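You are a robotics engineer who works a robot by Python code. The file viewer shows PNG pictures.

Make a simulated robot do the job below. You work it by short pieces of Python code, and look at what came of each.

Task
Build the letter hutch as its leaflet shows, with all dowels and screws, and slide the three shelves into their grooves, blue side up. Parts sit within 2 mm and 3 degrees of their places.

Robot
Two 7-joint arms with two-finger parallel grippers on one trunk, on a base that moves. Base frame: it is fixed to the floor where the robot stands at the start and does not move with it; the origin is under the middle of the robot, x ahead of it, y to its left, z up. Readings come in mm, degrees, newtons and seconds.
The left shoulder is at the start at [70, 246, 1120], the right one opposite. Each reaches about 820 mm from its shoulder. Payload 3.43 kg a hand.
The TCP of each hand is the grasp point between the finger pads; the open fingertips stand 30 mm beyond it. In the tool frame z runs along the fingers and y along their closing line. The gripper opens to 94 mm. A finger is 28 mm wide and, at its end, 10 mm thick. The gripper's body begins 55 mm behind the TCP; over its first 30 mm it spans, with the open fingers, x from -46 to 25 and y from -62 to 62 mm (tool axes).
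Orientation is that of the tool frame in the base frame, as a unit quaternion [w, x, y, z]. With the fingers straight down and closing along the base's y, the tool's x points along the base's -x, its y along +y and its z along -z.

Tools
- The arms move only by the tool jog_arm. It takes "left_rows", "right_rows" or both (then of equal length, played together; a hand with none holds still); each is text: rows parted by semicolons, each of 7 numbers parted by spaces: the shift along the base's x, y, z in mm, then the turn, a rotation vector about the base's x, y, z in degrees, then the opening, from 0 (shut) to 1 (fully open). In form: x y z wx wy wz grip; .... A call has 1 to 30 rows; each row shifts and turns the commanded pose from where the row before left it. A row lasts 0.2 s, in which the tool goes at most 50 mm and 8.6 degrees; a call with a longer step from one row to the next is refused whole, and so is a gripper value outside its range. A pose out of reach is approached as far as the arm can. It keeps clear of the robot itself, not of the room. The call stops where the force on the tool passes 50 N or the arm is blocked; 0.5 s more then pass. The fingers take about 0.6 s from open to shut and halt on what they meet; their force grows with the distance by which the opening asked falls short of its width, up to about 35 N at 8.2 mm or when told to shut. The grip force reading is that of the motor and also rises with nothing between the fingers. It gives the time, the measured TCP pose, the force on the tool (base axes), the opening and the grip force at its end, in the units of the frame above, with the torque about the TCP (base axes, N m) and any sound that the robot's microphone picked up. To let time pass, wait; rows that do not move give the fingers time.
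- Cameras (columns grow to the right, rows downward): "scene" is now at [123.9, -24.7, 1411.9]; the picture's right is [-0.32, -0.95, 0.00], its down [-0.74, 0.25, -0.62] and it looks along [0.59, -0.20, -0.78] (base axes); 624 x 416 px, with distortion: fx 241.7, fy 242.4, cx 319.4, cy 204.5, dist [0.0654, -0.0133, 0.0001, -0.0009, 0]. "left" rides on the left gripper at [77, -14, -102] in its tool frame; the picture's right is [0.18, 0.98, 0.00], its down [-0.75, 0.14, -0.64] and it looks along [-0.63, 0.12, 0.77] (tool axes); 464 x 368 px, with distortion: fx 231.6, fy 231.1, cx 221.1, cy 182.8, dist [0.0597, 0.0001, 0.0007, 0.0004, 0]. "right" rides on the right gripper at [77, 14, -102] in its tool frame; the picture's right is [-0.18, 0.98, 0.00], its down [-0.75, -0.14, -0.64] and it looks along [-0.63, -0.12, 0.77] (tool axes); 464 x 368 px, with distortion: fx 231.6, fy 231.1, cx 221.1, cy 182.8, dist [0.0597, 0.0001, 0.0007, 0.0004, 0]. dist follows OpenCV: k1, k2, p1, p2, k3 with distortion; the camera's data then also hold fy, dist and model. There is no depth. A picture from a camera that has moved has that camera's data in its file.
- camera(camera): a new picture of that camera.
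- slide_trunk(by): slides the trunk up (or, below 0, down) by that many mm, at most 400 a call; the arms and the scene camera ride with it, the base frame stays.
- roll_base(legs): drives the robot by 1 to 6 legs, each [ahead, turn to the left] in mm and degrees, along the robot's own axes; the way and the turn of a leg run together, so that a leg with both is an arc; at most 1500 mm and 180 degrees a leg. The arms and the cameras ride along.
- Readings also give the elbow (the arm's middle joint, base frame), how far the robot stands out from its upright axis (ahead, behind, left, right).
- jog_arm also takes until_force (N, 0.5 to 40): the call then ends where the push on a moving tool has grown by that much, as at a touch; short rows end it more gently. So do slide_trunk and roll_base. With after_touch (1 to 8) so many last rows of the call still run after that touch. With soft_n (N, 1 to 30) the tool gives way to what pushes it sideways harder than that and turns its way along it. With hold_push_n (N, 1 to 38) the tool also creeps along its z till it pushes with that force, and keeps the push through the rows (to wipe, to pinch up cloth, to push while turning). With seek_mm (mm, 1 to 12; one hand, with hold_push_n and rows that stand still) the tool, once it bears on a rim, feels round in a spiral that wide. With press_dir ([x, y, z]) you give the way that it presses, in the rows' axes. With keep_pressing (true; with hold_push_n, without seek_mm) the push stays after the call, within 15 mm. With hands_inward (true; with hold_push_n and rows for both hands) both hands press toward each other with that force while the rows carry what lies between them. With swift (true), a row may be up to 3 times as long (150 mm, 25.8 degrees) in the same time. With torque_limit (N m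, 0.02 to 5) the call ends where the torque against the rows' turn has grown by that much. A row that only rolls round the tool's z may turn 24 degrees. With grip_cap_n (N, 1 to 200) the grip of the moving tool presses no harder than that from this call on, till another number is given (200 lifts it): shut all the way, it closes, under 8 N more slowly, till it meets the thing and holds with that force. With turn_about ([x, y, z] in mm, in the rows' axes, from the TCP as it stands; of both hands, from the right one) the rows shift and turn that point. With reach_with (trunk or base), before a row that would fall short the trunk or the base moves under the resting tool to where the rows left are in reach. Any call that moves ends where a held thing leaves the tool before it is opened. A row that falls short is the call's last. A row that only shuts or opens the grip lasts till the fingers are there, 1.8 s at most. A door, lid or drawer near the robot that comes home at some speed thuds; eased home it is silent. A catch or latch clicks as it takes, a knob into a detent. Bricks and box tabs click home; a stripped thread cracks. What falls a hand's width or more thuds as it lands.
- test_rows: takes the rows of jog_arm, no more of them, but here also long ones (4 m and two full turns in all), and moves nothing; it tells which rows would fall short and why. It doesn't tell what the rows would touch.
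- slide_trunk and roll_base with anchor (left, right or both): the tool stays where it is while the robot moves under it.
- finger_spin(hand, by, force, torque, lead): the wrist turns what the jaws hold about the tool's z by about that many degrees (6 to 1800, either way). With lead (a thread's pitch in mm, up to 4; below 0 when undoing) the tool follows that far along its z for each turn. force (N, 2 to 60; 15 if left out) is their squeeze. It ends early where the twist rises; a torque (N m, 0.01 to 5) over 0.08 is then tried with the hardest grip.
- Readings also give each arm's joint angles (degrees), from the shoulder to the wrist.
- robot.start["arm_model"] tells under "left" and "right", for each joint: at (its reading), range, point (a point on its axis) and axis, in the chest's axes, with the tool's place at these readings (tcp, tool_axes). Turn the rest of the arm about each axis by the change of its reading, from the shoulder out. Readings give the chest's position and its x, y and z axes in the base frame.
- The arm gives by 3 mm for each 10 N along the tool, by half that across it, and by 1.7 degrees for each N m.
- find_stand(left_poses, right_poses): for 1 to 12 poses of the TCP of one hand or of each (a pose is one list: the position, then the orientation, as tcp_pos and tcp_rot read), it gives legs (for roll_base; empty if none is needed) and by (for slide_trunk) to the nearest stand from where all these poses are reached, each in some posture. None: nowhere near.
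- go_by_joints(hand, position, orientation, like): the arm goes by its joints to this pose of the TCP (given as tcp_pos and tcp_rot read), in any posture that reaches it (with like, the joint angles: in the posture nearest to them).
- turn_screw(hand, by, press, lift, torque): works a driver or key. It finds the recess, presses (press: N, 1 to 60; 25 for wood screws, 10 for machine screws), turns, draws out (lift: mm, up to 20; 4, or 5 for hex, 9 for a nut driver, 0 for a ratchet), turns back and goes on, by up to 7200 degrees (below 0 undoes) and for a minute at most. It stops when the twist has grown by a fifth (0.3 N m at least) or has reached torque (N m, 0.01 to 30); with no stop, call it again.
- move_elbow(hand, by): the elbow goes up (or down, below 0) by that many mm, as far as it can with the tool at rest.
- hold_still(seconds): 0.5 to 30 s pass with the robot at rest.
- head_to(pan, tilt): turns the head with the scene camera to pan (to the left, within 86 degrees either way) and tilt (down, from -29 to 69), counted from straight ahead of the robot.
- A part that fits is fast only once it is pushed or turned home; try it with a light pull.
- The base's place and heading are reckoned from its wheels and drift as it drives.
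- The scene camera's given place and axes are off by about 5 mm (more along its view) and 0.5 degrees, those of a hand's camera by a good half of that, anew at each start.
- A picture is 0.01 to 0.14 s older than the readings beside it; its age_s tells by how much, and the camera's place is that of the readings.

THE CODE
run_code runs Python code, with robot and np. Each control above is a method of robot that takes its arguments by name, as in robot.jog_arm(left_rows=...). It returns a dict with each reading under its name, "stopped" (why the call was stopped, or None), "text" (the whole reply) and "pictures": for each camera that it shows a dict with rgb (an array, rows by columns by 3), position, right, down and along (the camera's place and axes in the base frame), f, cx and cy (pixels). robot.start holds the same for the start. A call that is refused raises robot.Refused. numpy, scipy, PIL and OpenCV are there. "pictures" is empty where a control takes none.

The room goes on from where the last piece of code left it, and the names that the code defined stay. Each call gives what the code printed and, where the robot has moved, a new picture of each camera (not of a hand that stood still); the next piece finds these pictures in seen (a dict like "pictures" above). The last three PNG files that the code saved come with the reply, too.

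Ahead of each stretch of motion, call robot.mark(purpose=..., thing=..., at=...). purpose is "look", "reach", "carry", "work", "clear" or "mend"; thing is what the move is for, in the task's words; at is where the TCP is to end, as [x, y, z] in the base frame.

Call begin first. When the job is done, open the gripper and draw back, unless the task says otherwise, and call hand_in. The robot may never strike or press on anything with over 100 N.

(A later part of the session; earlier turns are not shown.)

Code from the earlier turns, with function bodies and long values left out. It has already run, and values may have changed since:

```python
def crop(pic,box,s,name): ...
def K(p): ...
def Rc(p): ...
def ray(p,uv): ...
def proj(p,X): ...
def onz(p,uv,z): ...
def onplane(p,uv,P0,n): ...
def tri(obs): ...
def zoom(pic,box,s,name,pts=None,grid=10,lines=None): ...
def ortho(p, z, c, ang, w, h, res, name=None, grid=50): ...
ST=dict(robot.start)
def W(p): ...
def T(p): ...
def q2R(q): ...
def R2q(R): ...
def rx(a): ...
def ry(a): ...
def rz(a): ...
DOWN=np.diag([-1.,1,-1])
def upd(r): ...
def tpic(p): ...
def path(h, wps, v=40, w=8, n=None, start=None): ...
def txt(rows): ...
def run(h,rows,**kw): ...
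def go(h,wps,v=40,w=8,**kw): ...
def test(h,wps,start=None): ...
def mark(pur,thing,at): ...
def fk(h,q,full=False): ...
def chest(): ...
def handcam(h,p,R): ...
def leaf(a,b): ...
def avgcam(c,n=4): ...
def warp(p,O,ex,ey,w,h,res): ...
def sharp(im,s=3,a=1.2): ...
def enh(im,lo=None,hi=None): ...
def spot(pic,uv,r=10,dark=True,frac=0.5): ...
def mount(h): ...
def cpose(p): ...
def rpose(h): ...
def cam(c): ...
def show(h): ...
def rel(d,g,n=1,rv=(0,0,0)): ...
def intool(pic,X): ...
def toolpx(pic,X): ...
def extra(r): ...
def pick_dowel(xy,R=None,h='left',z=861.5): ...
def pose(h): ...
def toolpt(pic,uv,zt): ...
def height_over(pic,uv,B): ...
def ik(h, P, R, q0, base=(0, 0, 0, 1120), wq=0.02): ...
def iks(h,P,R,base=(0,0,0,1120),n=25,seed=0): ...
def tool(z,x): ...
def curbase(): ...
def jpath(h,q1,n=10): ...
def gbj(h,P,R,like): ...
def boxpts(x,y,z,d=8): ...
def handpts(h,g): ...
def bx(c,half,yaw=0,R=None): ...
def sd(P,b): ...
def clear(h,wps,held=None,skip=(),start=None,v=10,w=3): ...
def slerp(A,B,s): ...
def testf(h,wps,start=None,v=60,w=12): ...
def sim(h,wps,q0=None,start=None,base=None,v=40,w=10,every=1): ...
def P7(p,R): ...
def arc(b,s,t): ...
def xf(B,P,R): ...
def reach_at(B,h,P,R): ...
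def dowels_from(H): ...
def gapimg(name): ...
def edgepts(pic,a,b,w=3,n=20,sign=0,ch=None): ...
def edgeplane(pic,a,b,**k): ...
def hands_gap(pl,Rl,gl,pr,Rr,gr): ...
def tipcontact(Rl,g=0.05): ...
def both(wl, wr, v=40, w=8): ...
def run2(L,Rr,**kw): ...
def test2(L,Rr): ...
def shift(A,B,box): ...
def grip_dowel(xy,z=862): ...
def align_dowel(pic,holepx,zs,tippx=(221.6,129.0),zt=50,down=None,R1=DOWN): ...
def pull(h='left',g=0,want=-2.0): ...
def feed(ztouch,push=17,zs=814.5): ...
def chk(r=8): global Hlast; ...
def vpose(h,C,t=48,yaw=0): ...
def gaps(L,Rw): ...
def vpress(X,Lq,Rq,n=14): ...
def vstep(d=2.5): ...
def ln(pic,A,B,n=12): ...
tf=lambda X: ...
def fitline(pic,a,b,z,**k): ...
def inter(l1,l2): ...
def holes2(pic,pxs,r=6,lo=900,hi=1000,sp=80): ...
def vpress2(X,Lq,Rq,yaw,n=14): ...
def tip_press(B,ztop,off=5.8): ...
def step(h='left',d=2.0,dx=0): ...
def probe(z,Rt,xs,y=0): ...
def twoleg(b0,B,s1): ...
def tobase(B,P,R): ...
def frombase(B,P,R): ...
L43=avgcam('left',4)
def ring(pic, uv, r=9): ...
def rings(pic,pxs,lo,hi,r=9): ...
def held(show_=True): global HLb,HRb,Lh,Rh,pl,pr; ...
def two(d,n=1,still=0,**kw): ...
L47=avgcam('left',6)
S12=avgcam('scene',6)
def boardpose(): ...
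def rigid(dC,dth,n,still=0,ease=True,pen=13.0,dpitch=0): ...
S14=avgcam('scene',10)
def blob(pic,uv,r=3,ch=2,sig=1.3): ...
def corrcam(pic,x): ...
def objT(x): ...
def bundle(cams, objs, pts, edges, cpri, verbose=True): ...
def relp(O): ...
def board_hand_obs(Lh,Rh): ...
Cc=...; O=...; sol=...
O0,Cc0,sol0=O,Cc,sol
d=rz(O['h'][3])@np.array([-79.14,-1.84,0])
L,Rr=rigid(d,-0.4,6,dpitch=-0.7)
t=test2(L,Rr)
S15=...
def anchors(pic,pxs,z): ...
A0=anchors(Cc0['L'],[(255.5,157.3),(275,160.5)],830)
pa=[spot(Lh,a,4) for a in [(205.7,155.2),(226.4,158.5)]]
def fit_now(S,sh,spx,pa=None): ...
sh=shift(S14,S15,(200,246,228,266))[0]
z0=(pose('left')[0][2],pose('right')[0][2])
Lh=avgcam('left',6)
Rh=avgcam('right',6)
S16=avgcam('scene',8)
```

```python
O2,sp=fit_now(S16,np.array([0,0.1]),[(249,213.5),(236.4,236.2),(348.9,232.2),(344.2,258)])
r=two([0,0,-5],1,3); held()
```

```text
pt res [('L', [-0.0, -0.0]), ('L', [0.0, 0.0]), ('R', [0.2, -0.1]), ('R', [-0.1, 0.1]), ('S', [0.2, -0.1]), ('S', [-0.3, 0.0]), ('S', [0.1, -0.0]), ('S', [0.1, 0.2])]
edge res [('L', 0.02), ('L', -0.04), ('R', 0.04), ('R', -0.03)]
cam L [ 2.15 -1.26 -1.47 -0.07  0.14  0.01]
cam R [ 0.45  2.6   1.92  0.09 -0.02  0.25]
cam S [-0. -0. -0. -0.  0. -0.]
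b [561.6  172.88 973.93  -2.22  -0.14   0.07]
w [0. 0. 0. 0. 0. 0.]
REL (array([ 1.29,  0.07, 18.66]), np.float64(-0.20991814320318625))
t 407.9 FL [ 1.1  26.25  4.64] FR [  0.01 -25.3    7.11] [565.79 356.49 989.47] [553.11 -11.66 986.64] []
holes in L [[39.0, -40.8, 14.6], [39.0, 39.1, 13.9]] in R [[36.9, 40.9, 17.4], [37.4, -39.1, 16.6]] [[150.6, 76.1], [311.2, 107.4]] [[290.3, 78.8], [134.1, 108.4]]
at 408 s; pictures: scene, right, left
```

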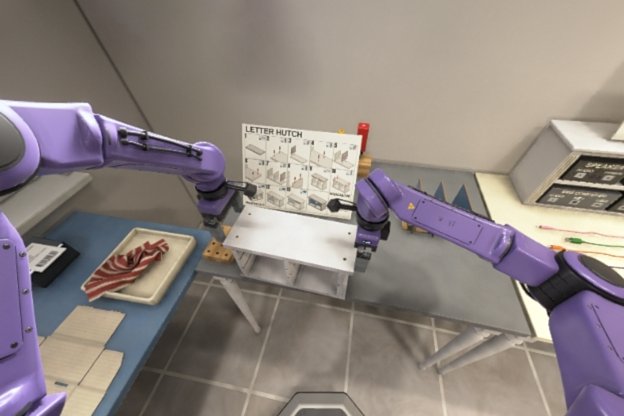

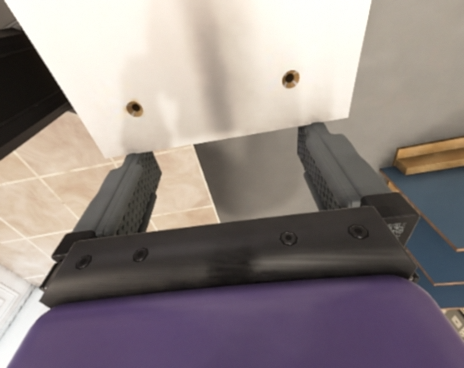

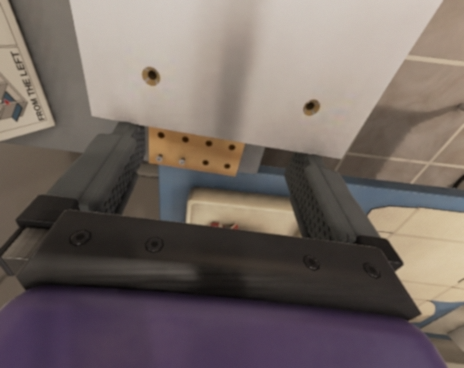

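```python
mark('work','top board: press it home',[555,29,1000])
e=rz(-2.1)@np.array([0,1,0])
L=rel(e*17+[0,0,2],1,2)+rel([0,0,22],1,2); Rr=rel(-e*17+[0,0,3],1,2)+rel([0,0,22],1,2); run2(L,Rr); show('left'); show('right')
VL=rz(90-2.1)@DOWN; VR=rz(-90-2.1)@DOWN; Cb=np.array([561,172.8,0])
L,Rr=both([(Cb+e*142+[0,0,1011],VL,1)],[(Cb-e*142+[0,0,1007],VR,1)],v=25); run2(L,Rr)
r=run2(rel([0,0,0],1,12),rel([0,0,0],1,12),hold_push_n=33,press_dir=[0,0,-1]); print(extra(r)); show('left'); show('right')
S17=avgcam('scene',8); zoom(S17,(212,182,372,305),7,'a.png')
```

```text
left pos [ 565.31  365.79 1012.19] read [ 564.83  366.35 1012.7 ] z [0.008, -0.047, -0.999] y [-0.999, 0.048, -0.011] F [ 0.35 -0.08  0.2 ] Tq [0.03 0.   0.01] open 93.8 0.1 
   j [138.6, 14.9, 8.5, 92.6, -4.0, -56.4, 100.9] elb [ 294.64  370.93 1400.7 ] stop None
right pos [ 552.07  -21.51 1008.49] read [ 552.14  -21.67 1008.6 ] z [0.017, 0.037, -0.999] y [0.999, -0.037, 0.016] F [0.28 0.11 1.4 ] Tq [0.02 0.01 0.  ] open 93.9 0.1 
   j [67.8, 39.6, 112.5, 111.1, 31.8, 125.8, -54.8] elb [ 450.22 -340.47 1128.2 ] stop None
[]
left pos [ 567.15  314.37 1000.72] read [ 566.49  315.14 1000.8 ] z [0.004, -0.0, -1.0] y [-0.999, 0.039, -0.004] F [ 2.6   1.32 32.8 ] Tq [-0.11  0.46  0.01] open 93.8 0.1 
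   j [137.2, 6.3, 10.4, 93.5, -2.2, -53.5, 106.2] elb [ 311.52  325.56 1399.7 ] stop None
right pos [ 556.63   32.09 1001.56] read [ 556.55   32.4  1002.  ] z [0.003, 0.004, -1.0] y [0.999, -0.042, 0.003] F [ 8.88  2.55 31.8 ] Tq [-0.2   0.46  0.04] open 93.9 0.1 
   j [71.3, 28.2, 107.7, 100.5, 30.7, 126.1, -53.1] elb [ 468.72 -281.52 1132.  ] stop None
at 413 s; pictures: scene, right, left, a.png
```

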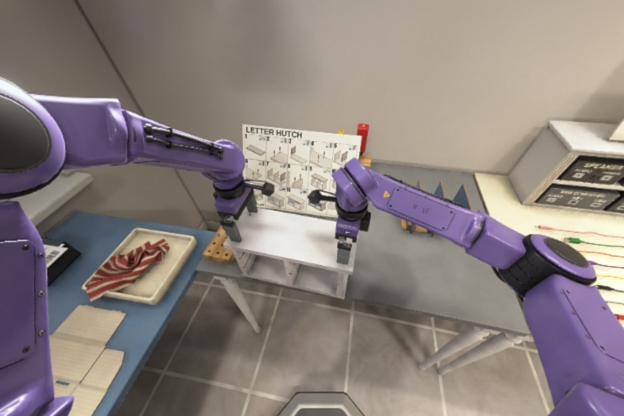

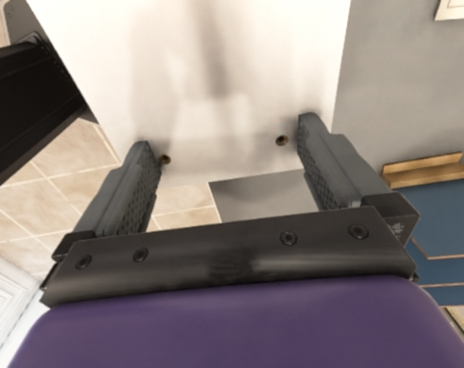

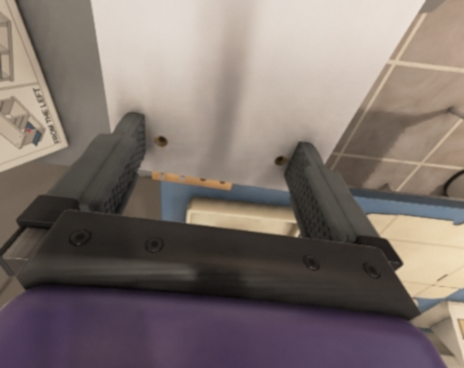

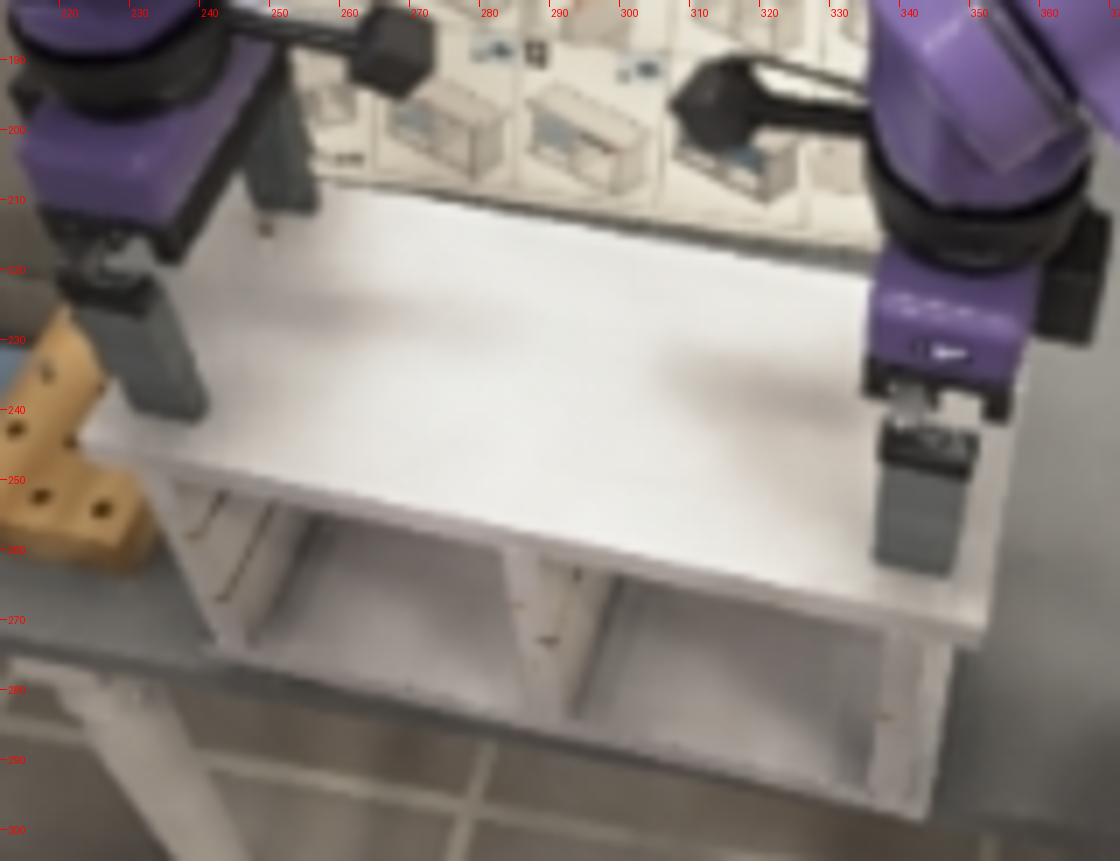

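```python
La=avgcam('left',3); Ra=avgcam('right',3)
r=run2(rel([0.5,0,-2.8],1,1)+rel([0,0,0],1,4),rel([2,0,-2.8],1,1)+rel([0,0,0],1,4)); print(T(r['left_mean force']),T(r['right_mean force']),pose('left')[0],pose('right')[0],extra(r))
S18=avgcam('scene',8)
print('top front edge',shift(S17,S18,(255,246,330,268)),'bottom',shift(S17,S18,(255,272,335,302)),'floor',shift(S17,S18,(400,335,470,380)))
def edgez(S):
    Sc=dict(Cc0['S']); Sc['rgb']=S['rgb']
    top=edgepts(S,(245,248.5),(330,266),w=2.2,n=16); bot=edgepts(S,(255,279),(333,295.8),w=2,n=16)
    return top,bot,Sc
top,bot,Sc=edgez(S18); zoom(S18,(212,225,372,305),7,'a.png',pts=np.vstack([top,bot]))
```

```text
[ 3.17  2.66 37.19] [ 6.47  2.24 37.1 ] [ 567.13  314.34 1000.75] [ 556.65   32.   1001.56] []
top front edge (array([ 0.3 , -0.31]), 0.999) bottom (array([ 0.19, -0.13]), 0.995) floor (array([-0.09,  0.01]), 0.997)
at 414 s; pictures: scene, a.png
```

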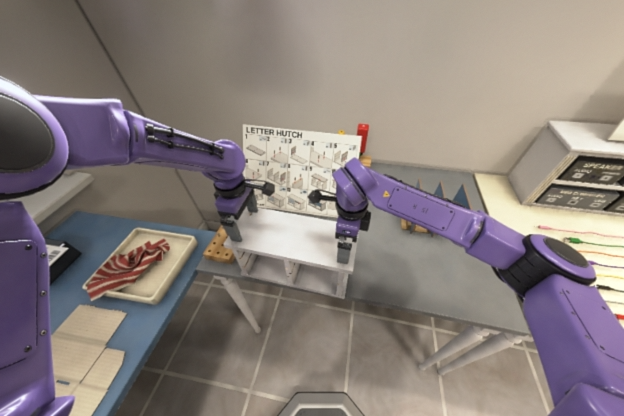

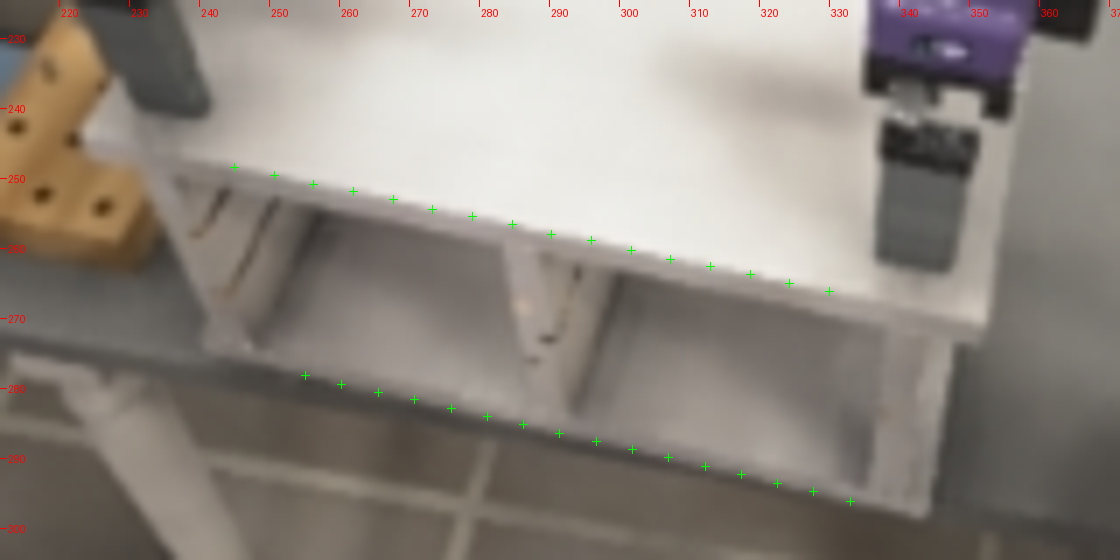

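```python
b0=curbase(); B2=(450,-70,-10,b0[3]); legs2=twoleg(b0,B2,70); print(b0,legs2)
DRV=np.array([1062,25,1026.]); DD=rz(-1)@DOWN
TL=frombase(b0,*tobase(B2,[1045,25,1125],DD)); TR=frombase(b0,*tobase(B2,[860,-420,1060],rz(-60)@DOWN)); print(TL[0],TR[0])
sl=(pose('left')[0]+[0,0,30],pose('left')[1]); sr=(pose('right')[0]+[0,0,30],pose('right')[1])
wl=[(TL[0],TL[1],.72)]; wr=[(TR[0],TR[1],.45)]
qL,_=sim('left',wl,start=sl,every=3); qR,_=sim('right',wr,start=sr,every=3)
sim('left',[([1062,25,985],DD,1),([1062,25,1070],DD,1),([1030,-70,1180],DD,1)],q0=qL,start=(np.array([1045,25,1125.]),DD),base=B2,every=2)
b=b0
for s,t in legs2:
    for f in (.25,.5,.75,1):
        bb=arc(b,s*f,t*f); print(np.round(bb[:3]),frombase(bb,*tobase(b0,*TL))[0].round(),frombase(bb,*tobase(b0,*TR))[0].round(),'leg',round(np.hypot(bb[0]-541,bb[1]+433)-272-18))
    b=bb
```

```text
(np.float64(74.2315347718405), np.float64(2.787336617101767), np.float64(10.86324198751229), np.float64(1211.0)) [[70, np.float64(-26.5)], [np.float64(314.4), np.float64(5.7)]]
[ 596.39  303.46 1125.  ] [ 582.   -178.25 1060.  ]
0 [ 571.  313. 1044.] [141.   9.  13.  92.  -2. -61. 100.] 0.0 [ 289.  332. 1416.]
3 [ 584.  308. 1085.] [141.  14.  20.  87.  -7. -71.  80.] 0.0 [ 282.  353. 1414.]
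6 [ 596.  303. 1125.] [140.  18.  28.  81.  -9. -83.  58.] 0.0 [ 280.  368. 1408.]
0 [ 561.   -3. 1036.] [ 76.  35. 108. 104.  35. 128. -65.] 0.0 [ 461. -317. 1159.]
3 [ 574. -108. 1051.] [ 80.  54. 107. 111.  44. 124. -99.] 0.0 [ 420. -402. 1184.]
0 [1049.   25. 1090.] [136.  17.  28.  82. -12. -78.  57.] 0.0 [ 784.  196. 1395.]
2 [1058.   25. 1020.] [128.  16.  26.  81. -17. -69.  54.] 0.0 [ 807.  187. 1365.]
4 [1062.   25. 1013.] [127.  16.  26.  79. -18. -68.  54.] 0.0 [ 811.  184. 1359.]
6 [1062.   25. 1070.] [132.  17.  28.  79. -13. -76.  55.] 0.0 [ 796.  190. 1381.]
8 [1046.  -23. 1125.] [136.  12.  31.  76.  -6. -84.  61.] 0.0 [ 782.  166. 1401.]
10 [1030.  -70. 1180.] [139.   6.  35.  70.   1. -93.  68.] 0.0 [ 769.  137. 1414.]
[92.  5.  4.] [ 645.  244. 1125.] [ 575. -233. 1060.] leg 338
[109.   5.  -2.] [ 686.  178. 1125.] [ 562. -287. 1060.] leg 325
[126.   4.  -9.] [ 720.  109. 1125.] [ 542. -339. 1060.] leg 312
[144.  -0. -16.] [ 745.   36. 1125.] [ 517. -389. 1060.] leg 298
[219. -20. -14.] [ 820.   31. 1125.] [ 603. -400. 1060.] leg 233
[296. -39. -13.] [ 895.   27. 1125.] [ 688. -408. 1060.] leg 174
[373. -55. -11.] [ 970.   26. 1125.] [ 774. -415. 1060.] leg 124
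[450. -70. -10.] [1045.   26. 1125.] [ 860. -419. 1060.] leg 85
at 414 s; pictures: none, as the robot has not moved
```

```python
mark('reach','electric screwdriver',[1045,25,1125])
n=8; L=rel([0,0,46],1,2)+path('left',wl,start=sl,n=n,w=8.4); Rr=rel([-1,0,46],1,2)+path('right',wr,start=sr,n=len(L)-2,w=8.4)
t=test2(L,Rr); print(t,gaps(L,Rr))
if 'every row' in t:
    run2(L,Rr); show('left'); show('right'); S19=avgcam('scene',6); L48=avgcam('left',4)
    if pose('left')[0][2]>1118:
        r=upd(robot.roll_base(legs=[[float(a),float(b)] for a,b in legs2])); print(r['stopped'],extra(r),curbase()); show('left')
        L49=avgcam('left',6); S20=avgcam('scene',6); zoom(L49,(120,20,330,230),5,'a.png')
```

```text
every row is in reach [83, 83, 98, 116, 137, 161, 188, 218, 251, 286, 321]
left pos [ 596.38  304.41 1124.52] read [ 597.21  304.87 1125.  ] z [-0.002, 0.004, -1.0] y [-0.342, 0.94, 0.005] F [1.18 0.56 0.1 ] Tq [ 0.01  0.   -0.05] open 67.4 0.1 
   j [141.3, 17.5, 27.4, 83.3, -8.8, -81.9, 58.1] elb [ 280.17  367.62 1409.5 ] stop None
right pos [ 582.39 -178.14 1056.96] read [ 582.43 -177.89 1057.9 ] z [-0.003, -0.009, -1.0] y [0.631, 0.775, -0.009] F [ 1.41 -0.32  0.1 ] Tq [ 0.01  0.01 -0.02] open 42.2 0.0 
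   j [85.2, 65.8, 102.0, 113.8, 49.3, 121.7, -124.1] elb [ 384.51 -444.42 1204.4 ] stop None
None [] (np.float64(460.1766009242864), np.float64(-63.93391871119789), np.float64(-8.987938628955126), np.float64(1209.1))
left pos [1046.1    41.24 1122.35] read [1045.91   40.62 1122.9 ] z [0.0, 0.005, -1.0] y [-0.003, 1.0, 0.005] F [-0.59 -0.98  0.2 ] Tq [0.01 0.01 0.01] open 67.4 0.0 
   j [141.2, 17.3, 27.3, 83.3, -8.8, -81.7, 58.1] elb [ 773.74  208.32 1410.9 ] stop None
at 422 s; pictures: scene, right, left, a.png
```

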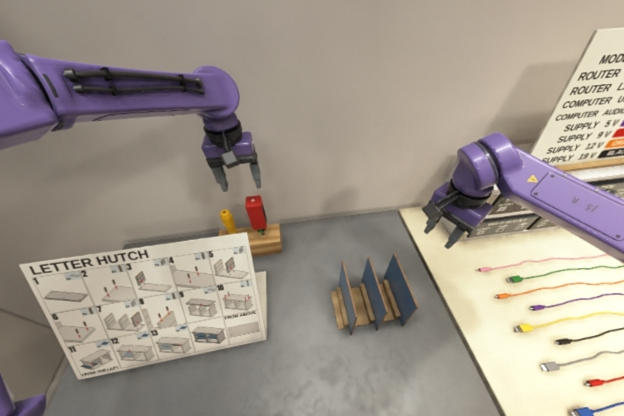

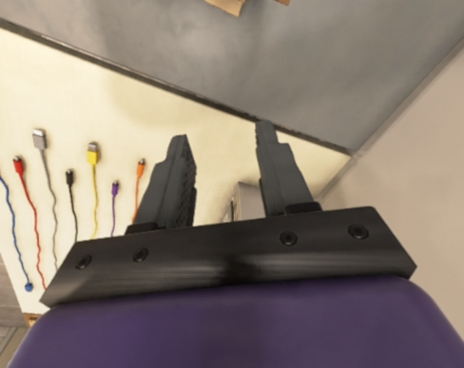

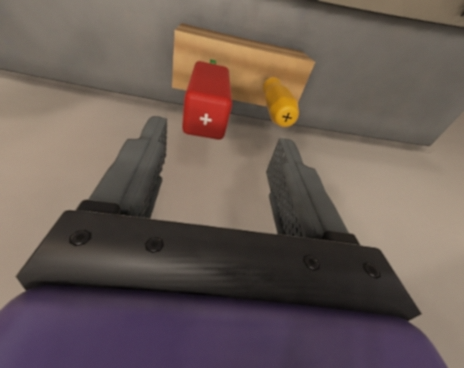

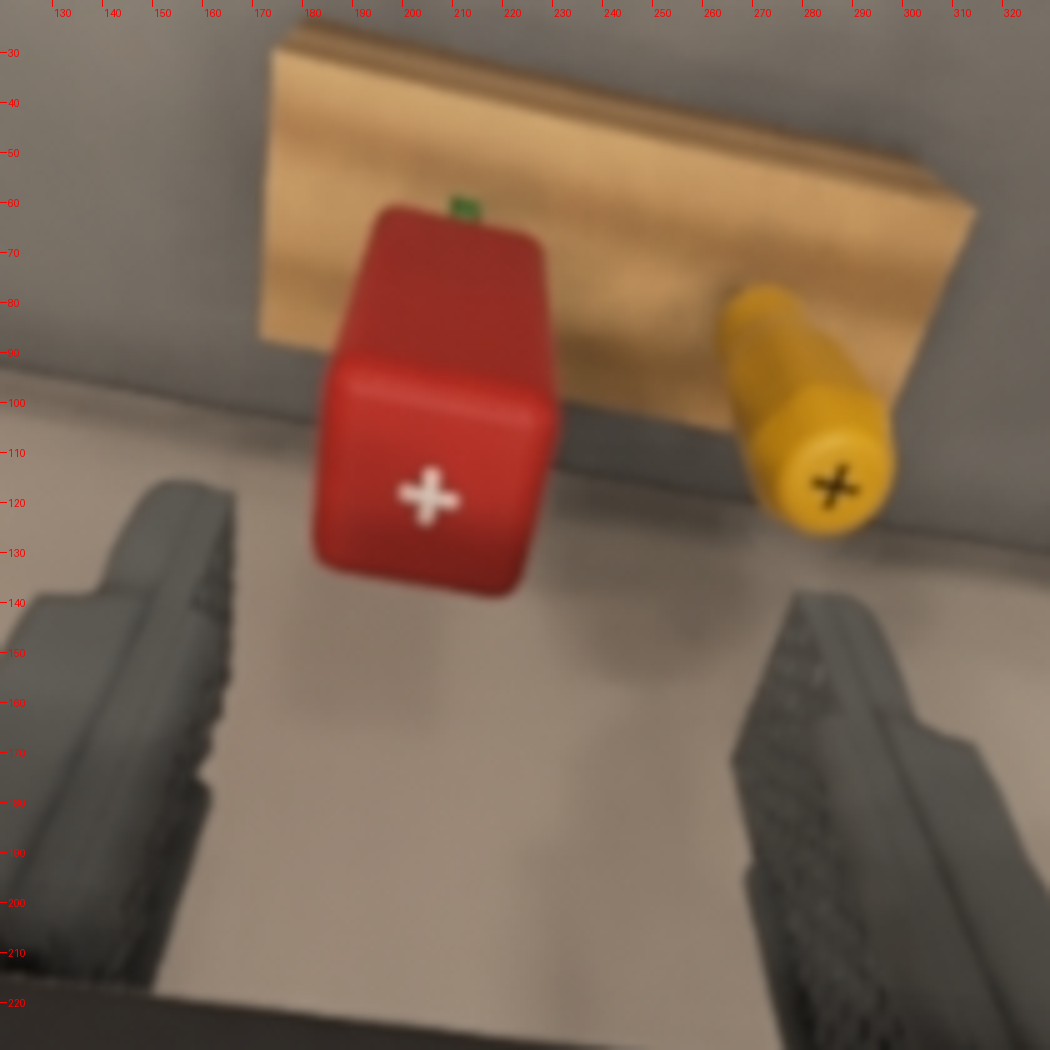

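```python
zoom(S20,(212,188,292,262),12,'a.png',grid=5); zoom(L49,(190,50,235,85),22,'b.png',grid=5); zoom(S12,(228,200,278,258),16,'c.png',grid=5)
```

```text
at 422 s; pictures: a.png, b.png, c.png
```

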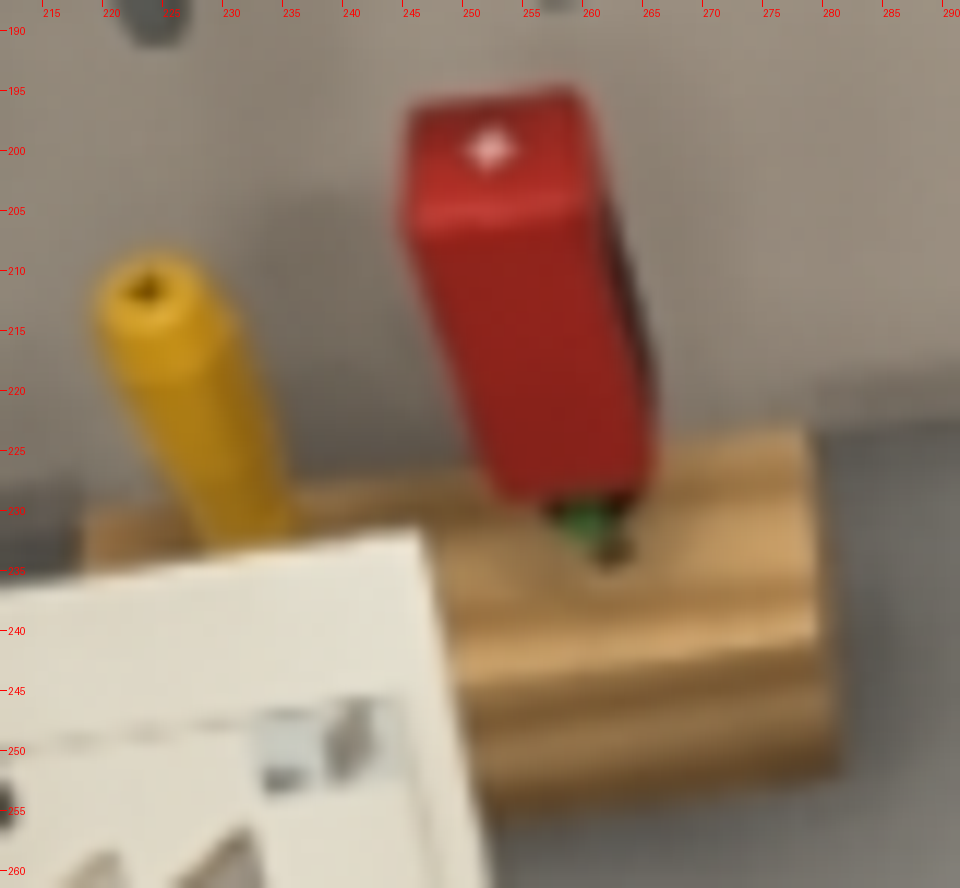

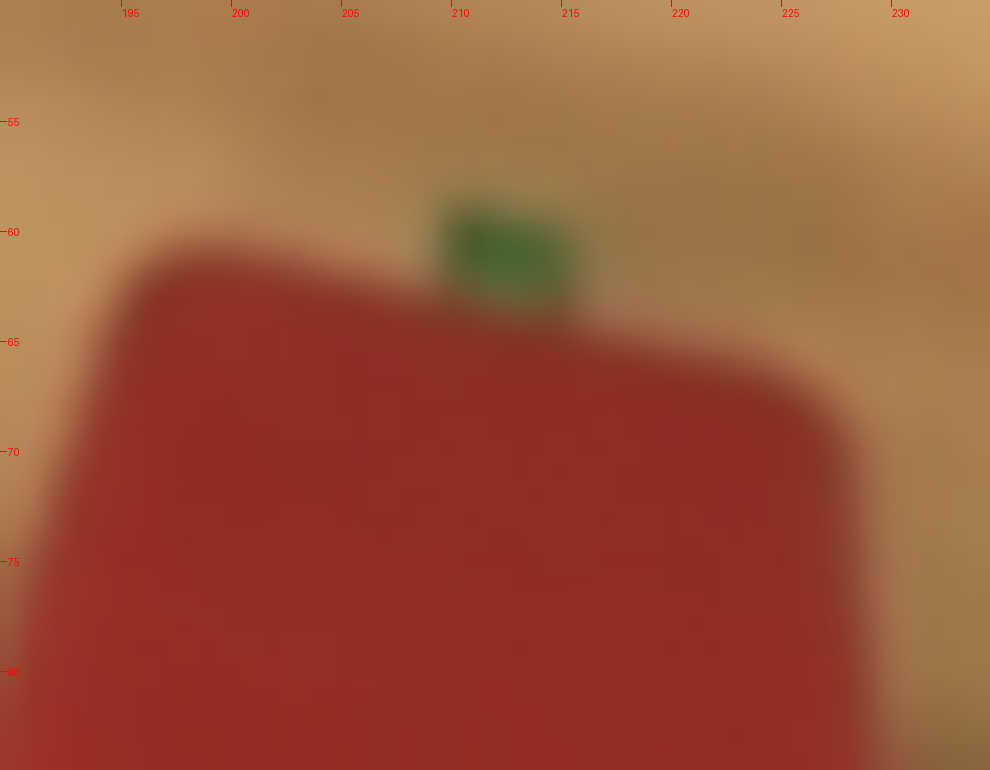

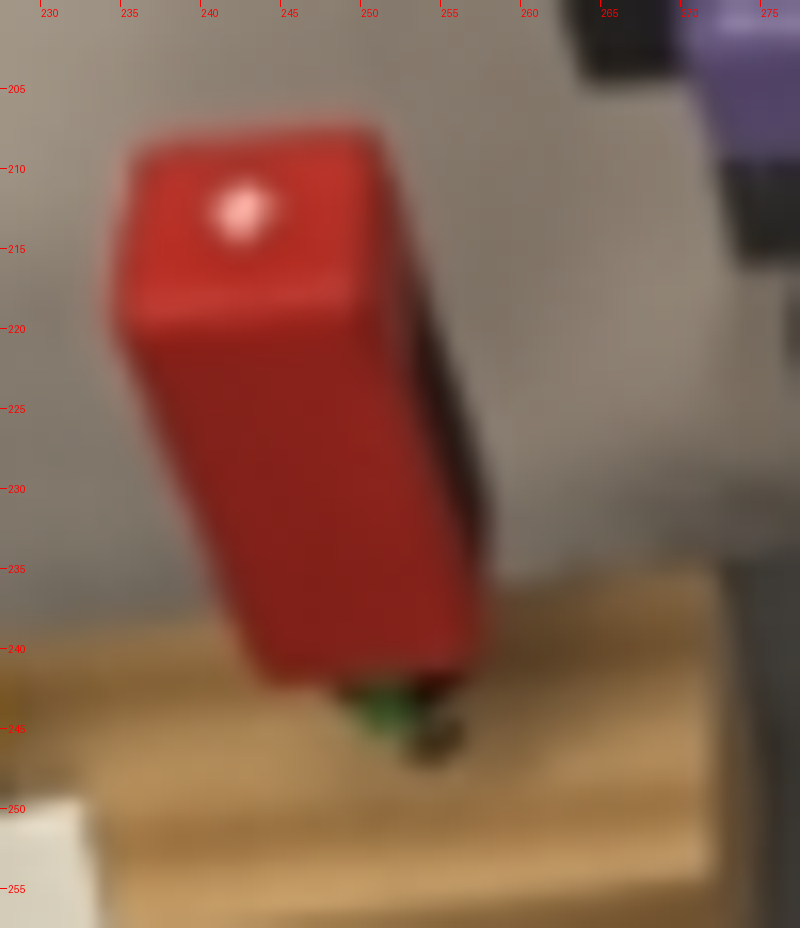

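```python
Xt,e=tri([(L49,(205.2,118.8)),(S20,(252.3,199.8))]); print('top',Xt,e)
Xy,e=tri([(L49,(286.7,116.8)),(S20,(223.8,211.6))]); print('yellow top',Xy,e)
Xh,e=tri([(L49,(173.8,29.2)),(S20,(279.5,240.6))]); print('holder top front right',Xh,e)
zt=Xt[2]
for z in (zt-3,): print('top outline',onz(L49,[(182.3,120),(228.5,118),(205,136.5),(208,94)],z))
print('holder corners',onz(L49,[(173.8,29.2),(315,61.5),(171.3,87)],Xh[2]))
Xg,e=tri([(L49,(212.7,60.3)),(S20,(260.2,231.2))]); print('green',Xg,e)
Xb,e=tri([(L49,(212.3,63.8)),(S20,(259.3,229))]); print('body bottom front',Xb,e)
print('hole',onz(S20,(262.3,233.5),Xh[2]))
# side view (earlier stand)
H47=tri([(L47,(188.5,166.3)),(L43,(166,174.5)),(S12,(254.6,245.8))]); print('hole',H47)
Hc=H47[0]
print('red end',onplane(L47,[(159.5,181),(162,177),(161.5,185.5)],Hc,[0,1,0]),onplane(L43,(134.8,190),Hc,[0,1,0]),'green end',onplane(L43,(177.6,194),Hc,[0,1,0]))
print('body',onplane(L47,[(167.5,178),(202.3,183),(155,219),(198.5,223)],Hc-[0,17,0],[0,1,0]))
print('plate',onplane(L47,[(172,182.3),(195.3,185)],Hc-[0,21,0],[0,1,0]),'nose',onplane(L47,[(176,176),(196.5,178.5)],Hc,[0,1,0]))
```

```text
top [1066.23   27.83 1017.5 ] [array([-3.25,  0.82]), array([-1.06,  0.55])]
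yellow top [1056.14  108.35  997.72] [array([-3.87, -1.3 ]), array([-1.63, -0.19])]
holder top front right [1025.69  -25.52  864.95] [array([-2.44,  0.69]), array([-0.91,  0.57])]
top outline [[1071.56    9.49 1014.5 ]
 [1061.33   52.45 1014.5 ]
 [1084.92   33.27 1014.5 ]
 [1042.85   29.94 1014.5 ]]
holder corners [[1024.35  -22.51  864.95]
 [1025.75  171.35  864.95]
 [1095.8   -22.79  864.95]]
green [1041.56   27.49  905.16] [array([-3.19,  0.46]), array([-1.27,  0.53])]
body bottom front [1043.07   27.97  914.67] [array([-2.85,  0.43]), array([-1.12,  0.47])]
hole [1063.12   24.41  864.95]
hole (array([1057.48,   21.87,  877.39]), [array([ 1.36, -0.7 ]), array([ 0.4 , -1.16]), array([-0.82, -0.8 ])])
red end [[1089.59   21.87  916.15]
 [1088.17   21.87  908.16]
 [1085.86   21.87  923.75]] [1087.97   21.87  916.83] green end [1037.04   21.87  915.13]
body [[1078.36    4.87  929.51]
 [1039.89    4.87  931.  ]
 [1079.32    4.87  989.27]
 [1040.26    4.87  989.07]]
plate [[1071.91    0.87  940.61]
 [1047.34    0.87  940.56]] nose [[1072.16   21.87  902.98]
 [1046.79   21.87  903.03]]
at 422 s; pictures: none, as the robot has not moved
```

```python
E=onz(L49,edgepts(L49,(201,61.5),(222,65.5),w=3,n=8,ch=1),925); print('yaw',-np.degrees(np.polyfit(E[:,1],E[:,0],1)[0]), onz(L49,(205.2,118.8),1019))
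mark('reach','electric screwdriver',[1064.5,31,984])
go('left',[([1064.5,31,1056],rz(-0.5)@DOWN,.72)],v=30); show('left')
L50=avgcam('left',6); zoom(L50,(140,60,320,230),5,'a.png')
```

```text
yaw -0.671167388516605 [1064.15   30.7  1019.  ]
left pos [1065.94   32.42 1057.8 ] read [1065.59   32.32 1058.6 ] z [0.001, 0.003, -1.0] y [0.008, 1.0, 0.003] F [ 0.83 -0.22  0.2 ] Tq [-0.   -0.02  0.01] open 67.4 0.1 
   j [132.4, 14.5, 26.3, 79.5, -12.3, -73.8, 54.5] elb [ 801.83  190.93 1380.7 ] stop None
at 424 s; pictures: scene, left, a.png
```

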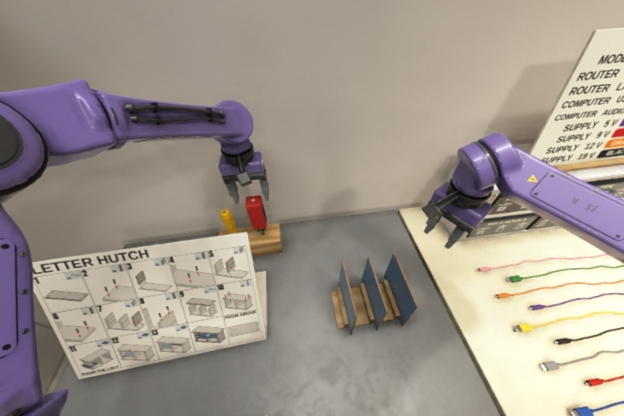

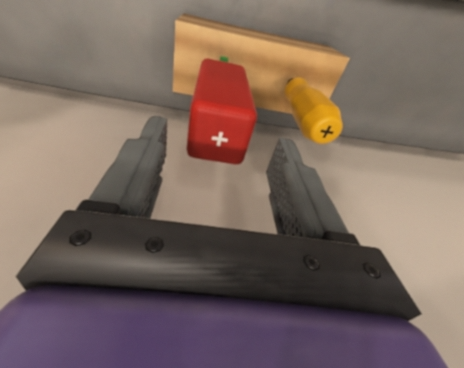

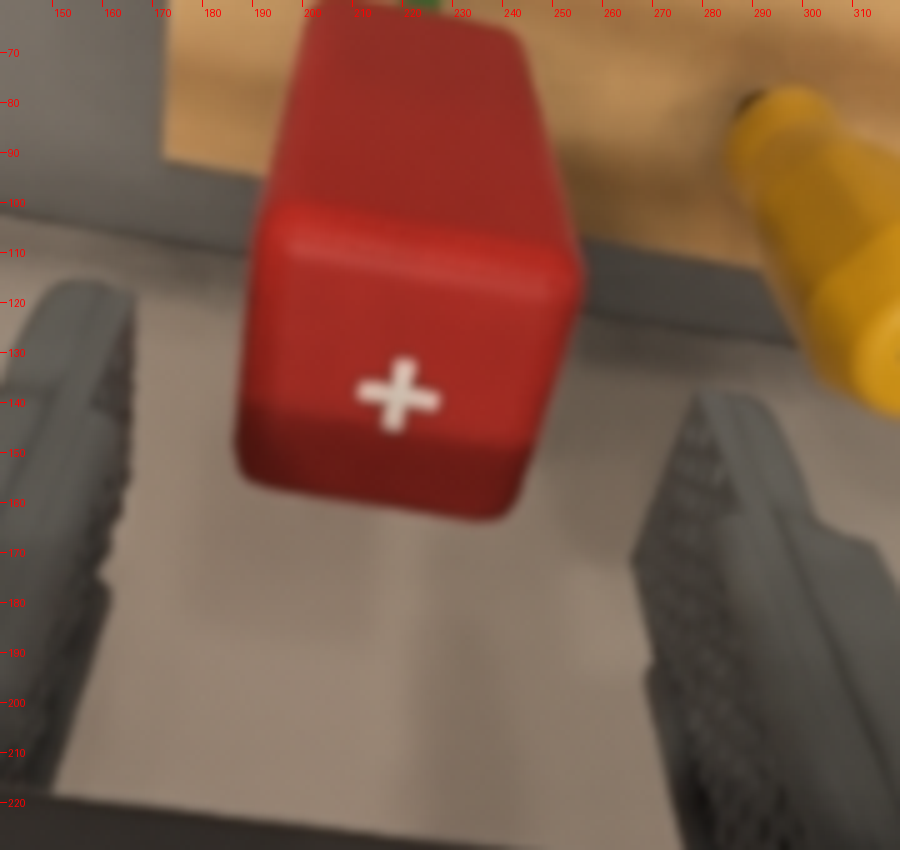

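```python
Xt,e=tri([(L49,(205.4,118.8)),(L50,(219.2,138.5))]); print(Xt,e, onz(L50,(219.2,138.5),1019))
for z in (1015,1019,1023): print(z,onz(L50,[(189,125),(250.5,132)],z-4),onz(L49,[(182.7,115),(227.8,120)],z-4))
```

```text
[1056.75   30.18 1035.67] [array([-0.48,  0.32]), array([ 0.69, -0.45])] [1066.33   31.38 1019.  ]
1015 [[1064.15    9.92 1011.  ]
 [1061.87   52.89 1011.  ]] [[1068.12    9.18 1011.  ]
 [1065.     52.64 1011.  ]]
1019 [[1062.12   10.15 1015.  ]
 [1059.9    51.96 1015.  ]] [[1066.26    9.51 1015.  ]
 [1063.2    52.15 1015.  ]]
1023 [[1060.09   10.38 1019.  ]
 [1057.94   51.02 1019.  ]] [[1064.4     9.84 1019.  ]
 [1061.4    51.67 1019.  ]]
at 424 s; pictures: none, as the robot has not moved
```

```python
go('left',[([1062,30.8,1015],rz(-0.5)@DOWN,.66),([1062,30.8,992],rz(-0.5)@DOWN,.6,14)],v=25)
L51=avgcam('left',4); print(pose('left')[0],T(ST['left_force']))
run('left',rel([0,0,0],.5,1)+rel([0,0,0],0,3)); show('left'); PGRIP=pose('left'); BGRIP=curbase()
L52=avgcam('left',6); zoom(L52,(120,20,330,230),5,'a.png'); S21=avgcam('scene',4)
```

```text
[1061.35   29.56  990.15] [0.65 0.25 0.  ]
left pos [1061.33   29.33  990.04] read [1061.12   29.75  990.1 ] z [-0.001, -0.002, -1.0] y [0.005, 1.0, -0.002] F [-0.61  0.19  0.7 ] Tq [ 0.03  0.02 -0.01] open 46.4 34.4 
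   j [125.8, 13.9, 25.6, 81.0, -18.1, -64.3, 53.4] elb [ 819.16  189.87 1350.6 ] stop None
at 426 s; pictures: scene, left, a.png
```

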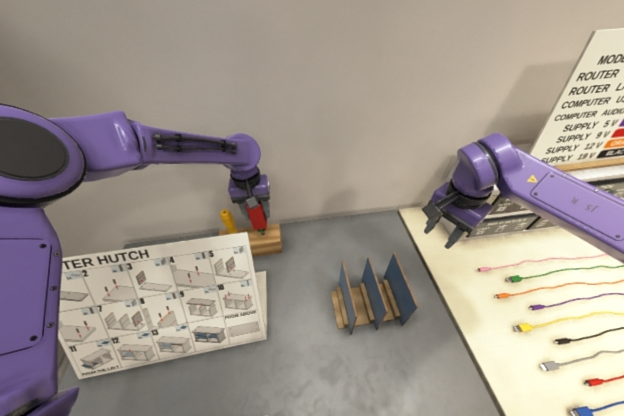

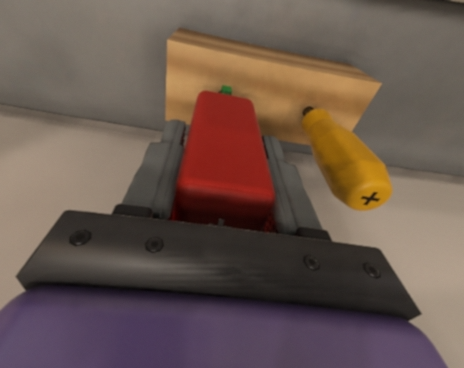

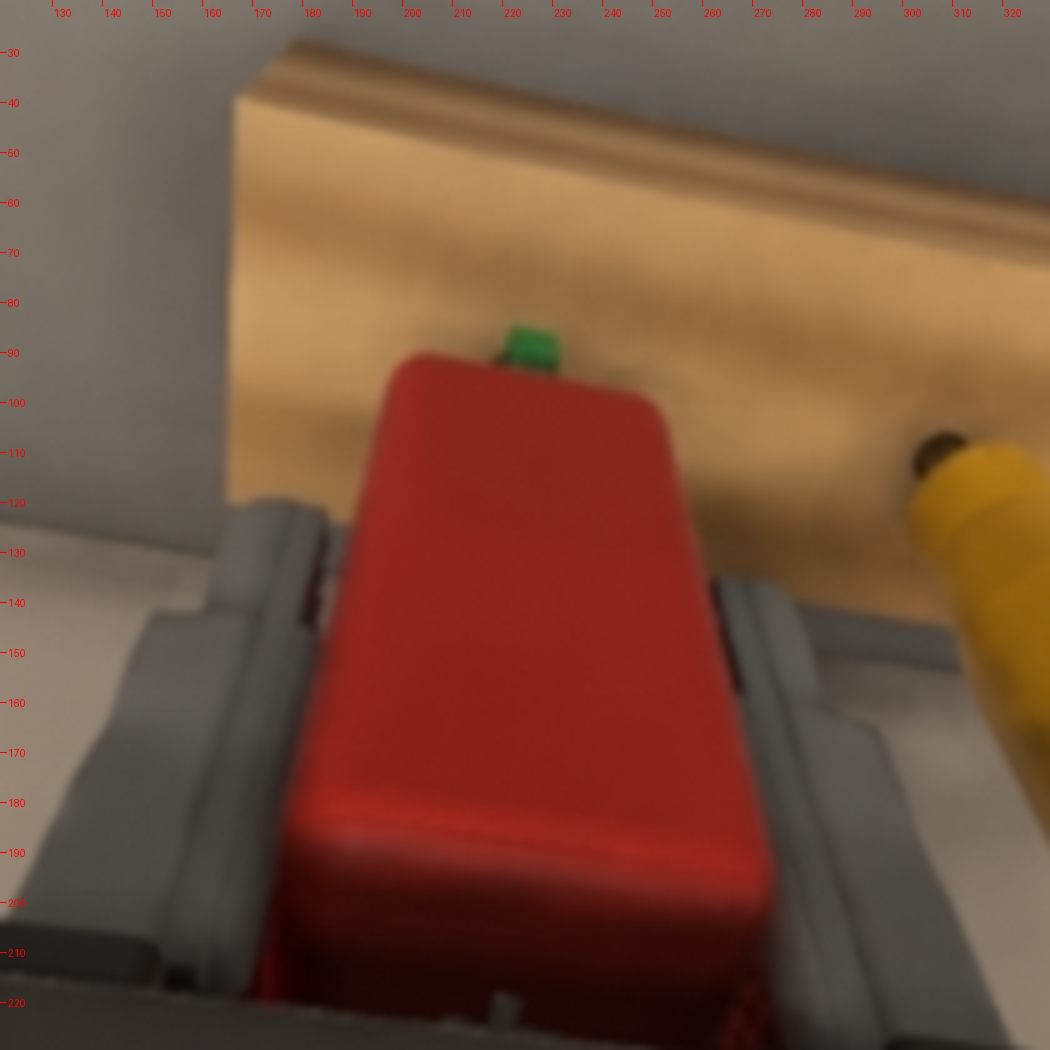

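```python
mark('carry','electric screwdriver',[1061,29.5,1080])
r=run('left',rel([0,0,10],0,1)+rel([0,0,80],0,4),until_force=None) if False else run('left',rel([0,0,10],0,1)+rel([0,0,80],0,4))
show('left'); L53=avgcam('left',8); zoom(L53,(190,40,270,120),12,'a.png',grid=5); S22=avgcam('scene',8); zoom(S22,(222,165,292,255),10,'b.png',grid=5)
```

```text
left pos [1061.08   31.55 1079.7 ] read [1061.6   31.  1080.3] z [-0.001, -0.001, -1.0] y [0.007, 1.0, -0.001] F [-0.64 -0.57 -3.  ] Tq [ 0.02  0.02 -0.01] open 46.3 34.0 
   j [134.7, 15.5, 27.6, 80.1, -11.3, -77.0, 56.1] elb [ 793.51  197.27 1388.5 ] stop None
at 428 s; pictures: scene, left, a.png, b.png
```

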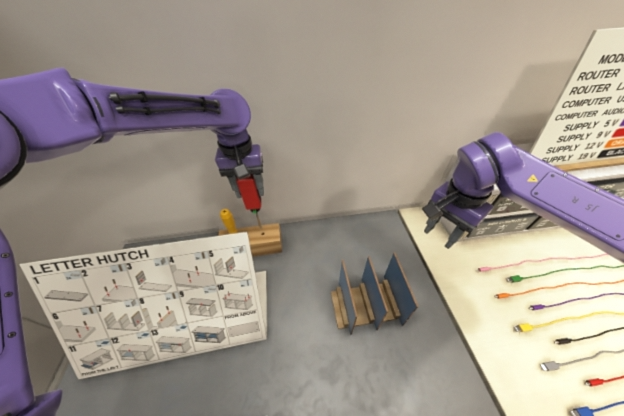

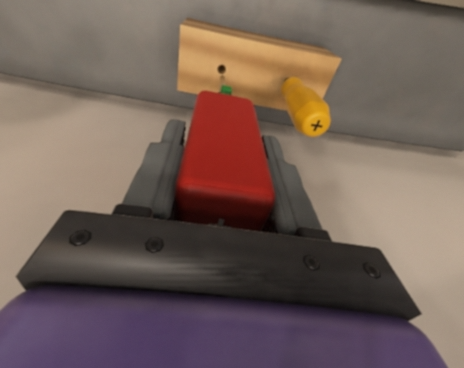

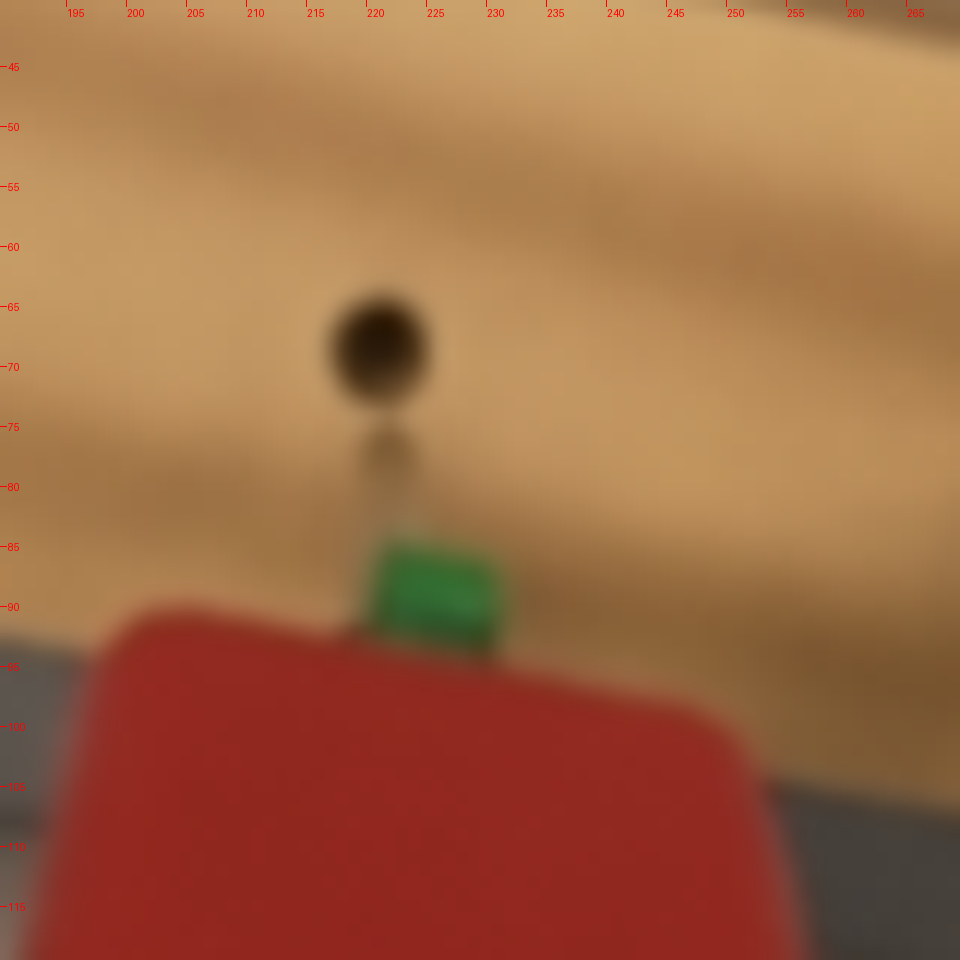

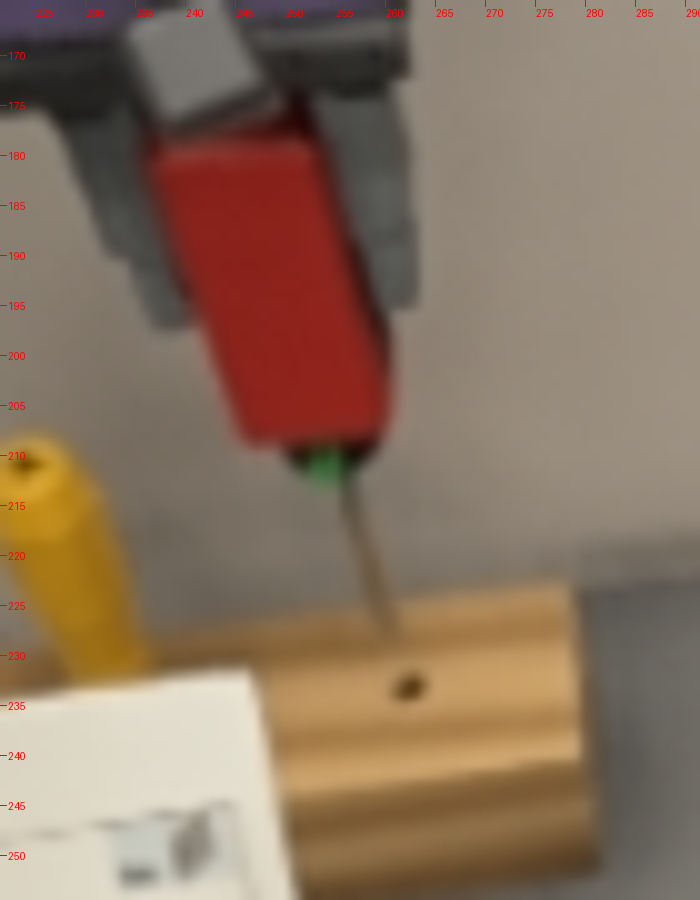

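```python
Xh,e=tri([(L53,spot(L53,(221.2,68.6),7)),(S22,blob(S22,(262.2,233.2)))]); Xp,e2=tri([(L53,(221.8,74.5)),(S22,(260.7,228.7))]); print(Xh,Xp,Xp-Xh,e,e2)
hp=spot(L53,(221.2,68.6),7)
for z in (864,868,872): print(z,onz(L53,hp,z),intool(L53,onz(L53,hp,z)))
for zt in (170,175,180,185): print(zt,toolpt(L53,(221.8,74.5),zt))
print('holder by hand views',tri([(L49,(173.8,29.2)),(L52,(166.5,39)),(L50,(175.3,19.7)),]))
R38=avgcam('right',4); zoom(S22,(325,245,425,345),10,'a.png',grid=5)
```

```text
[1062.17   28.01  863.95] [1061.61   28.95  890.26] [-0.56  0.95 26.31] [array([-3.42,  0.28]), array([-1.32,  0.46])] [array([-3.44,  0.28]), array([-1.28,  0.43])]
864 [1061.08   32.16  864.  ] [ -0.77   0.22 215.1 ]
868 [1060.1    31.98  868.  ] [  0.21   0.03 211.1 ]
872 [1059.13   31.81  872.  ] [  1.19  -0.15 207.11]
170 [  4.76  -0.1  170.  ]
175 [  3.43   0.16 175.  ]
180 [  2.1    0.43 180.  ]
185 [  0.77   0.69 185.  ]
holder by hand views (array([1021.77,  -18.97,  889.5 ]), [array([0.1 , 1.24]), array([ 0.61, -0.41]), array([-0.62, -1.28])])
at 428 s; pictures: a.png
```

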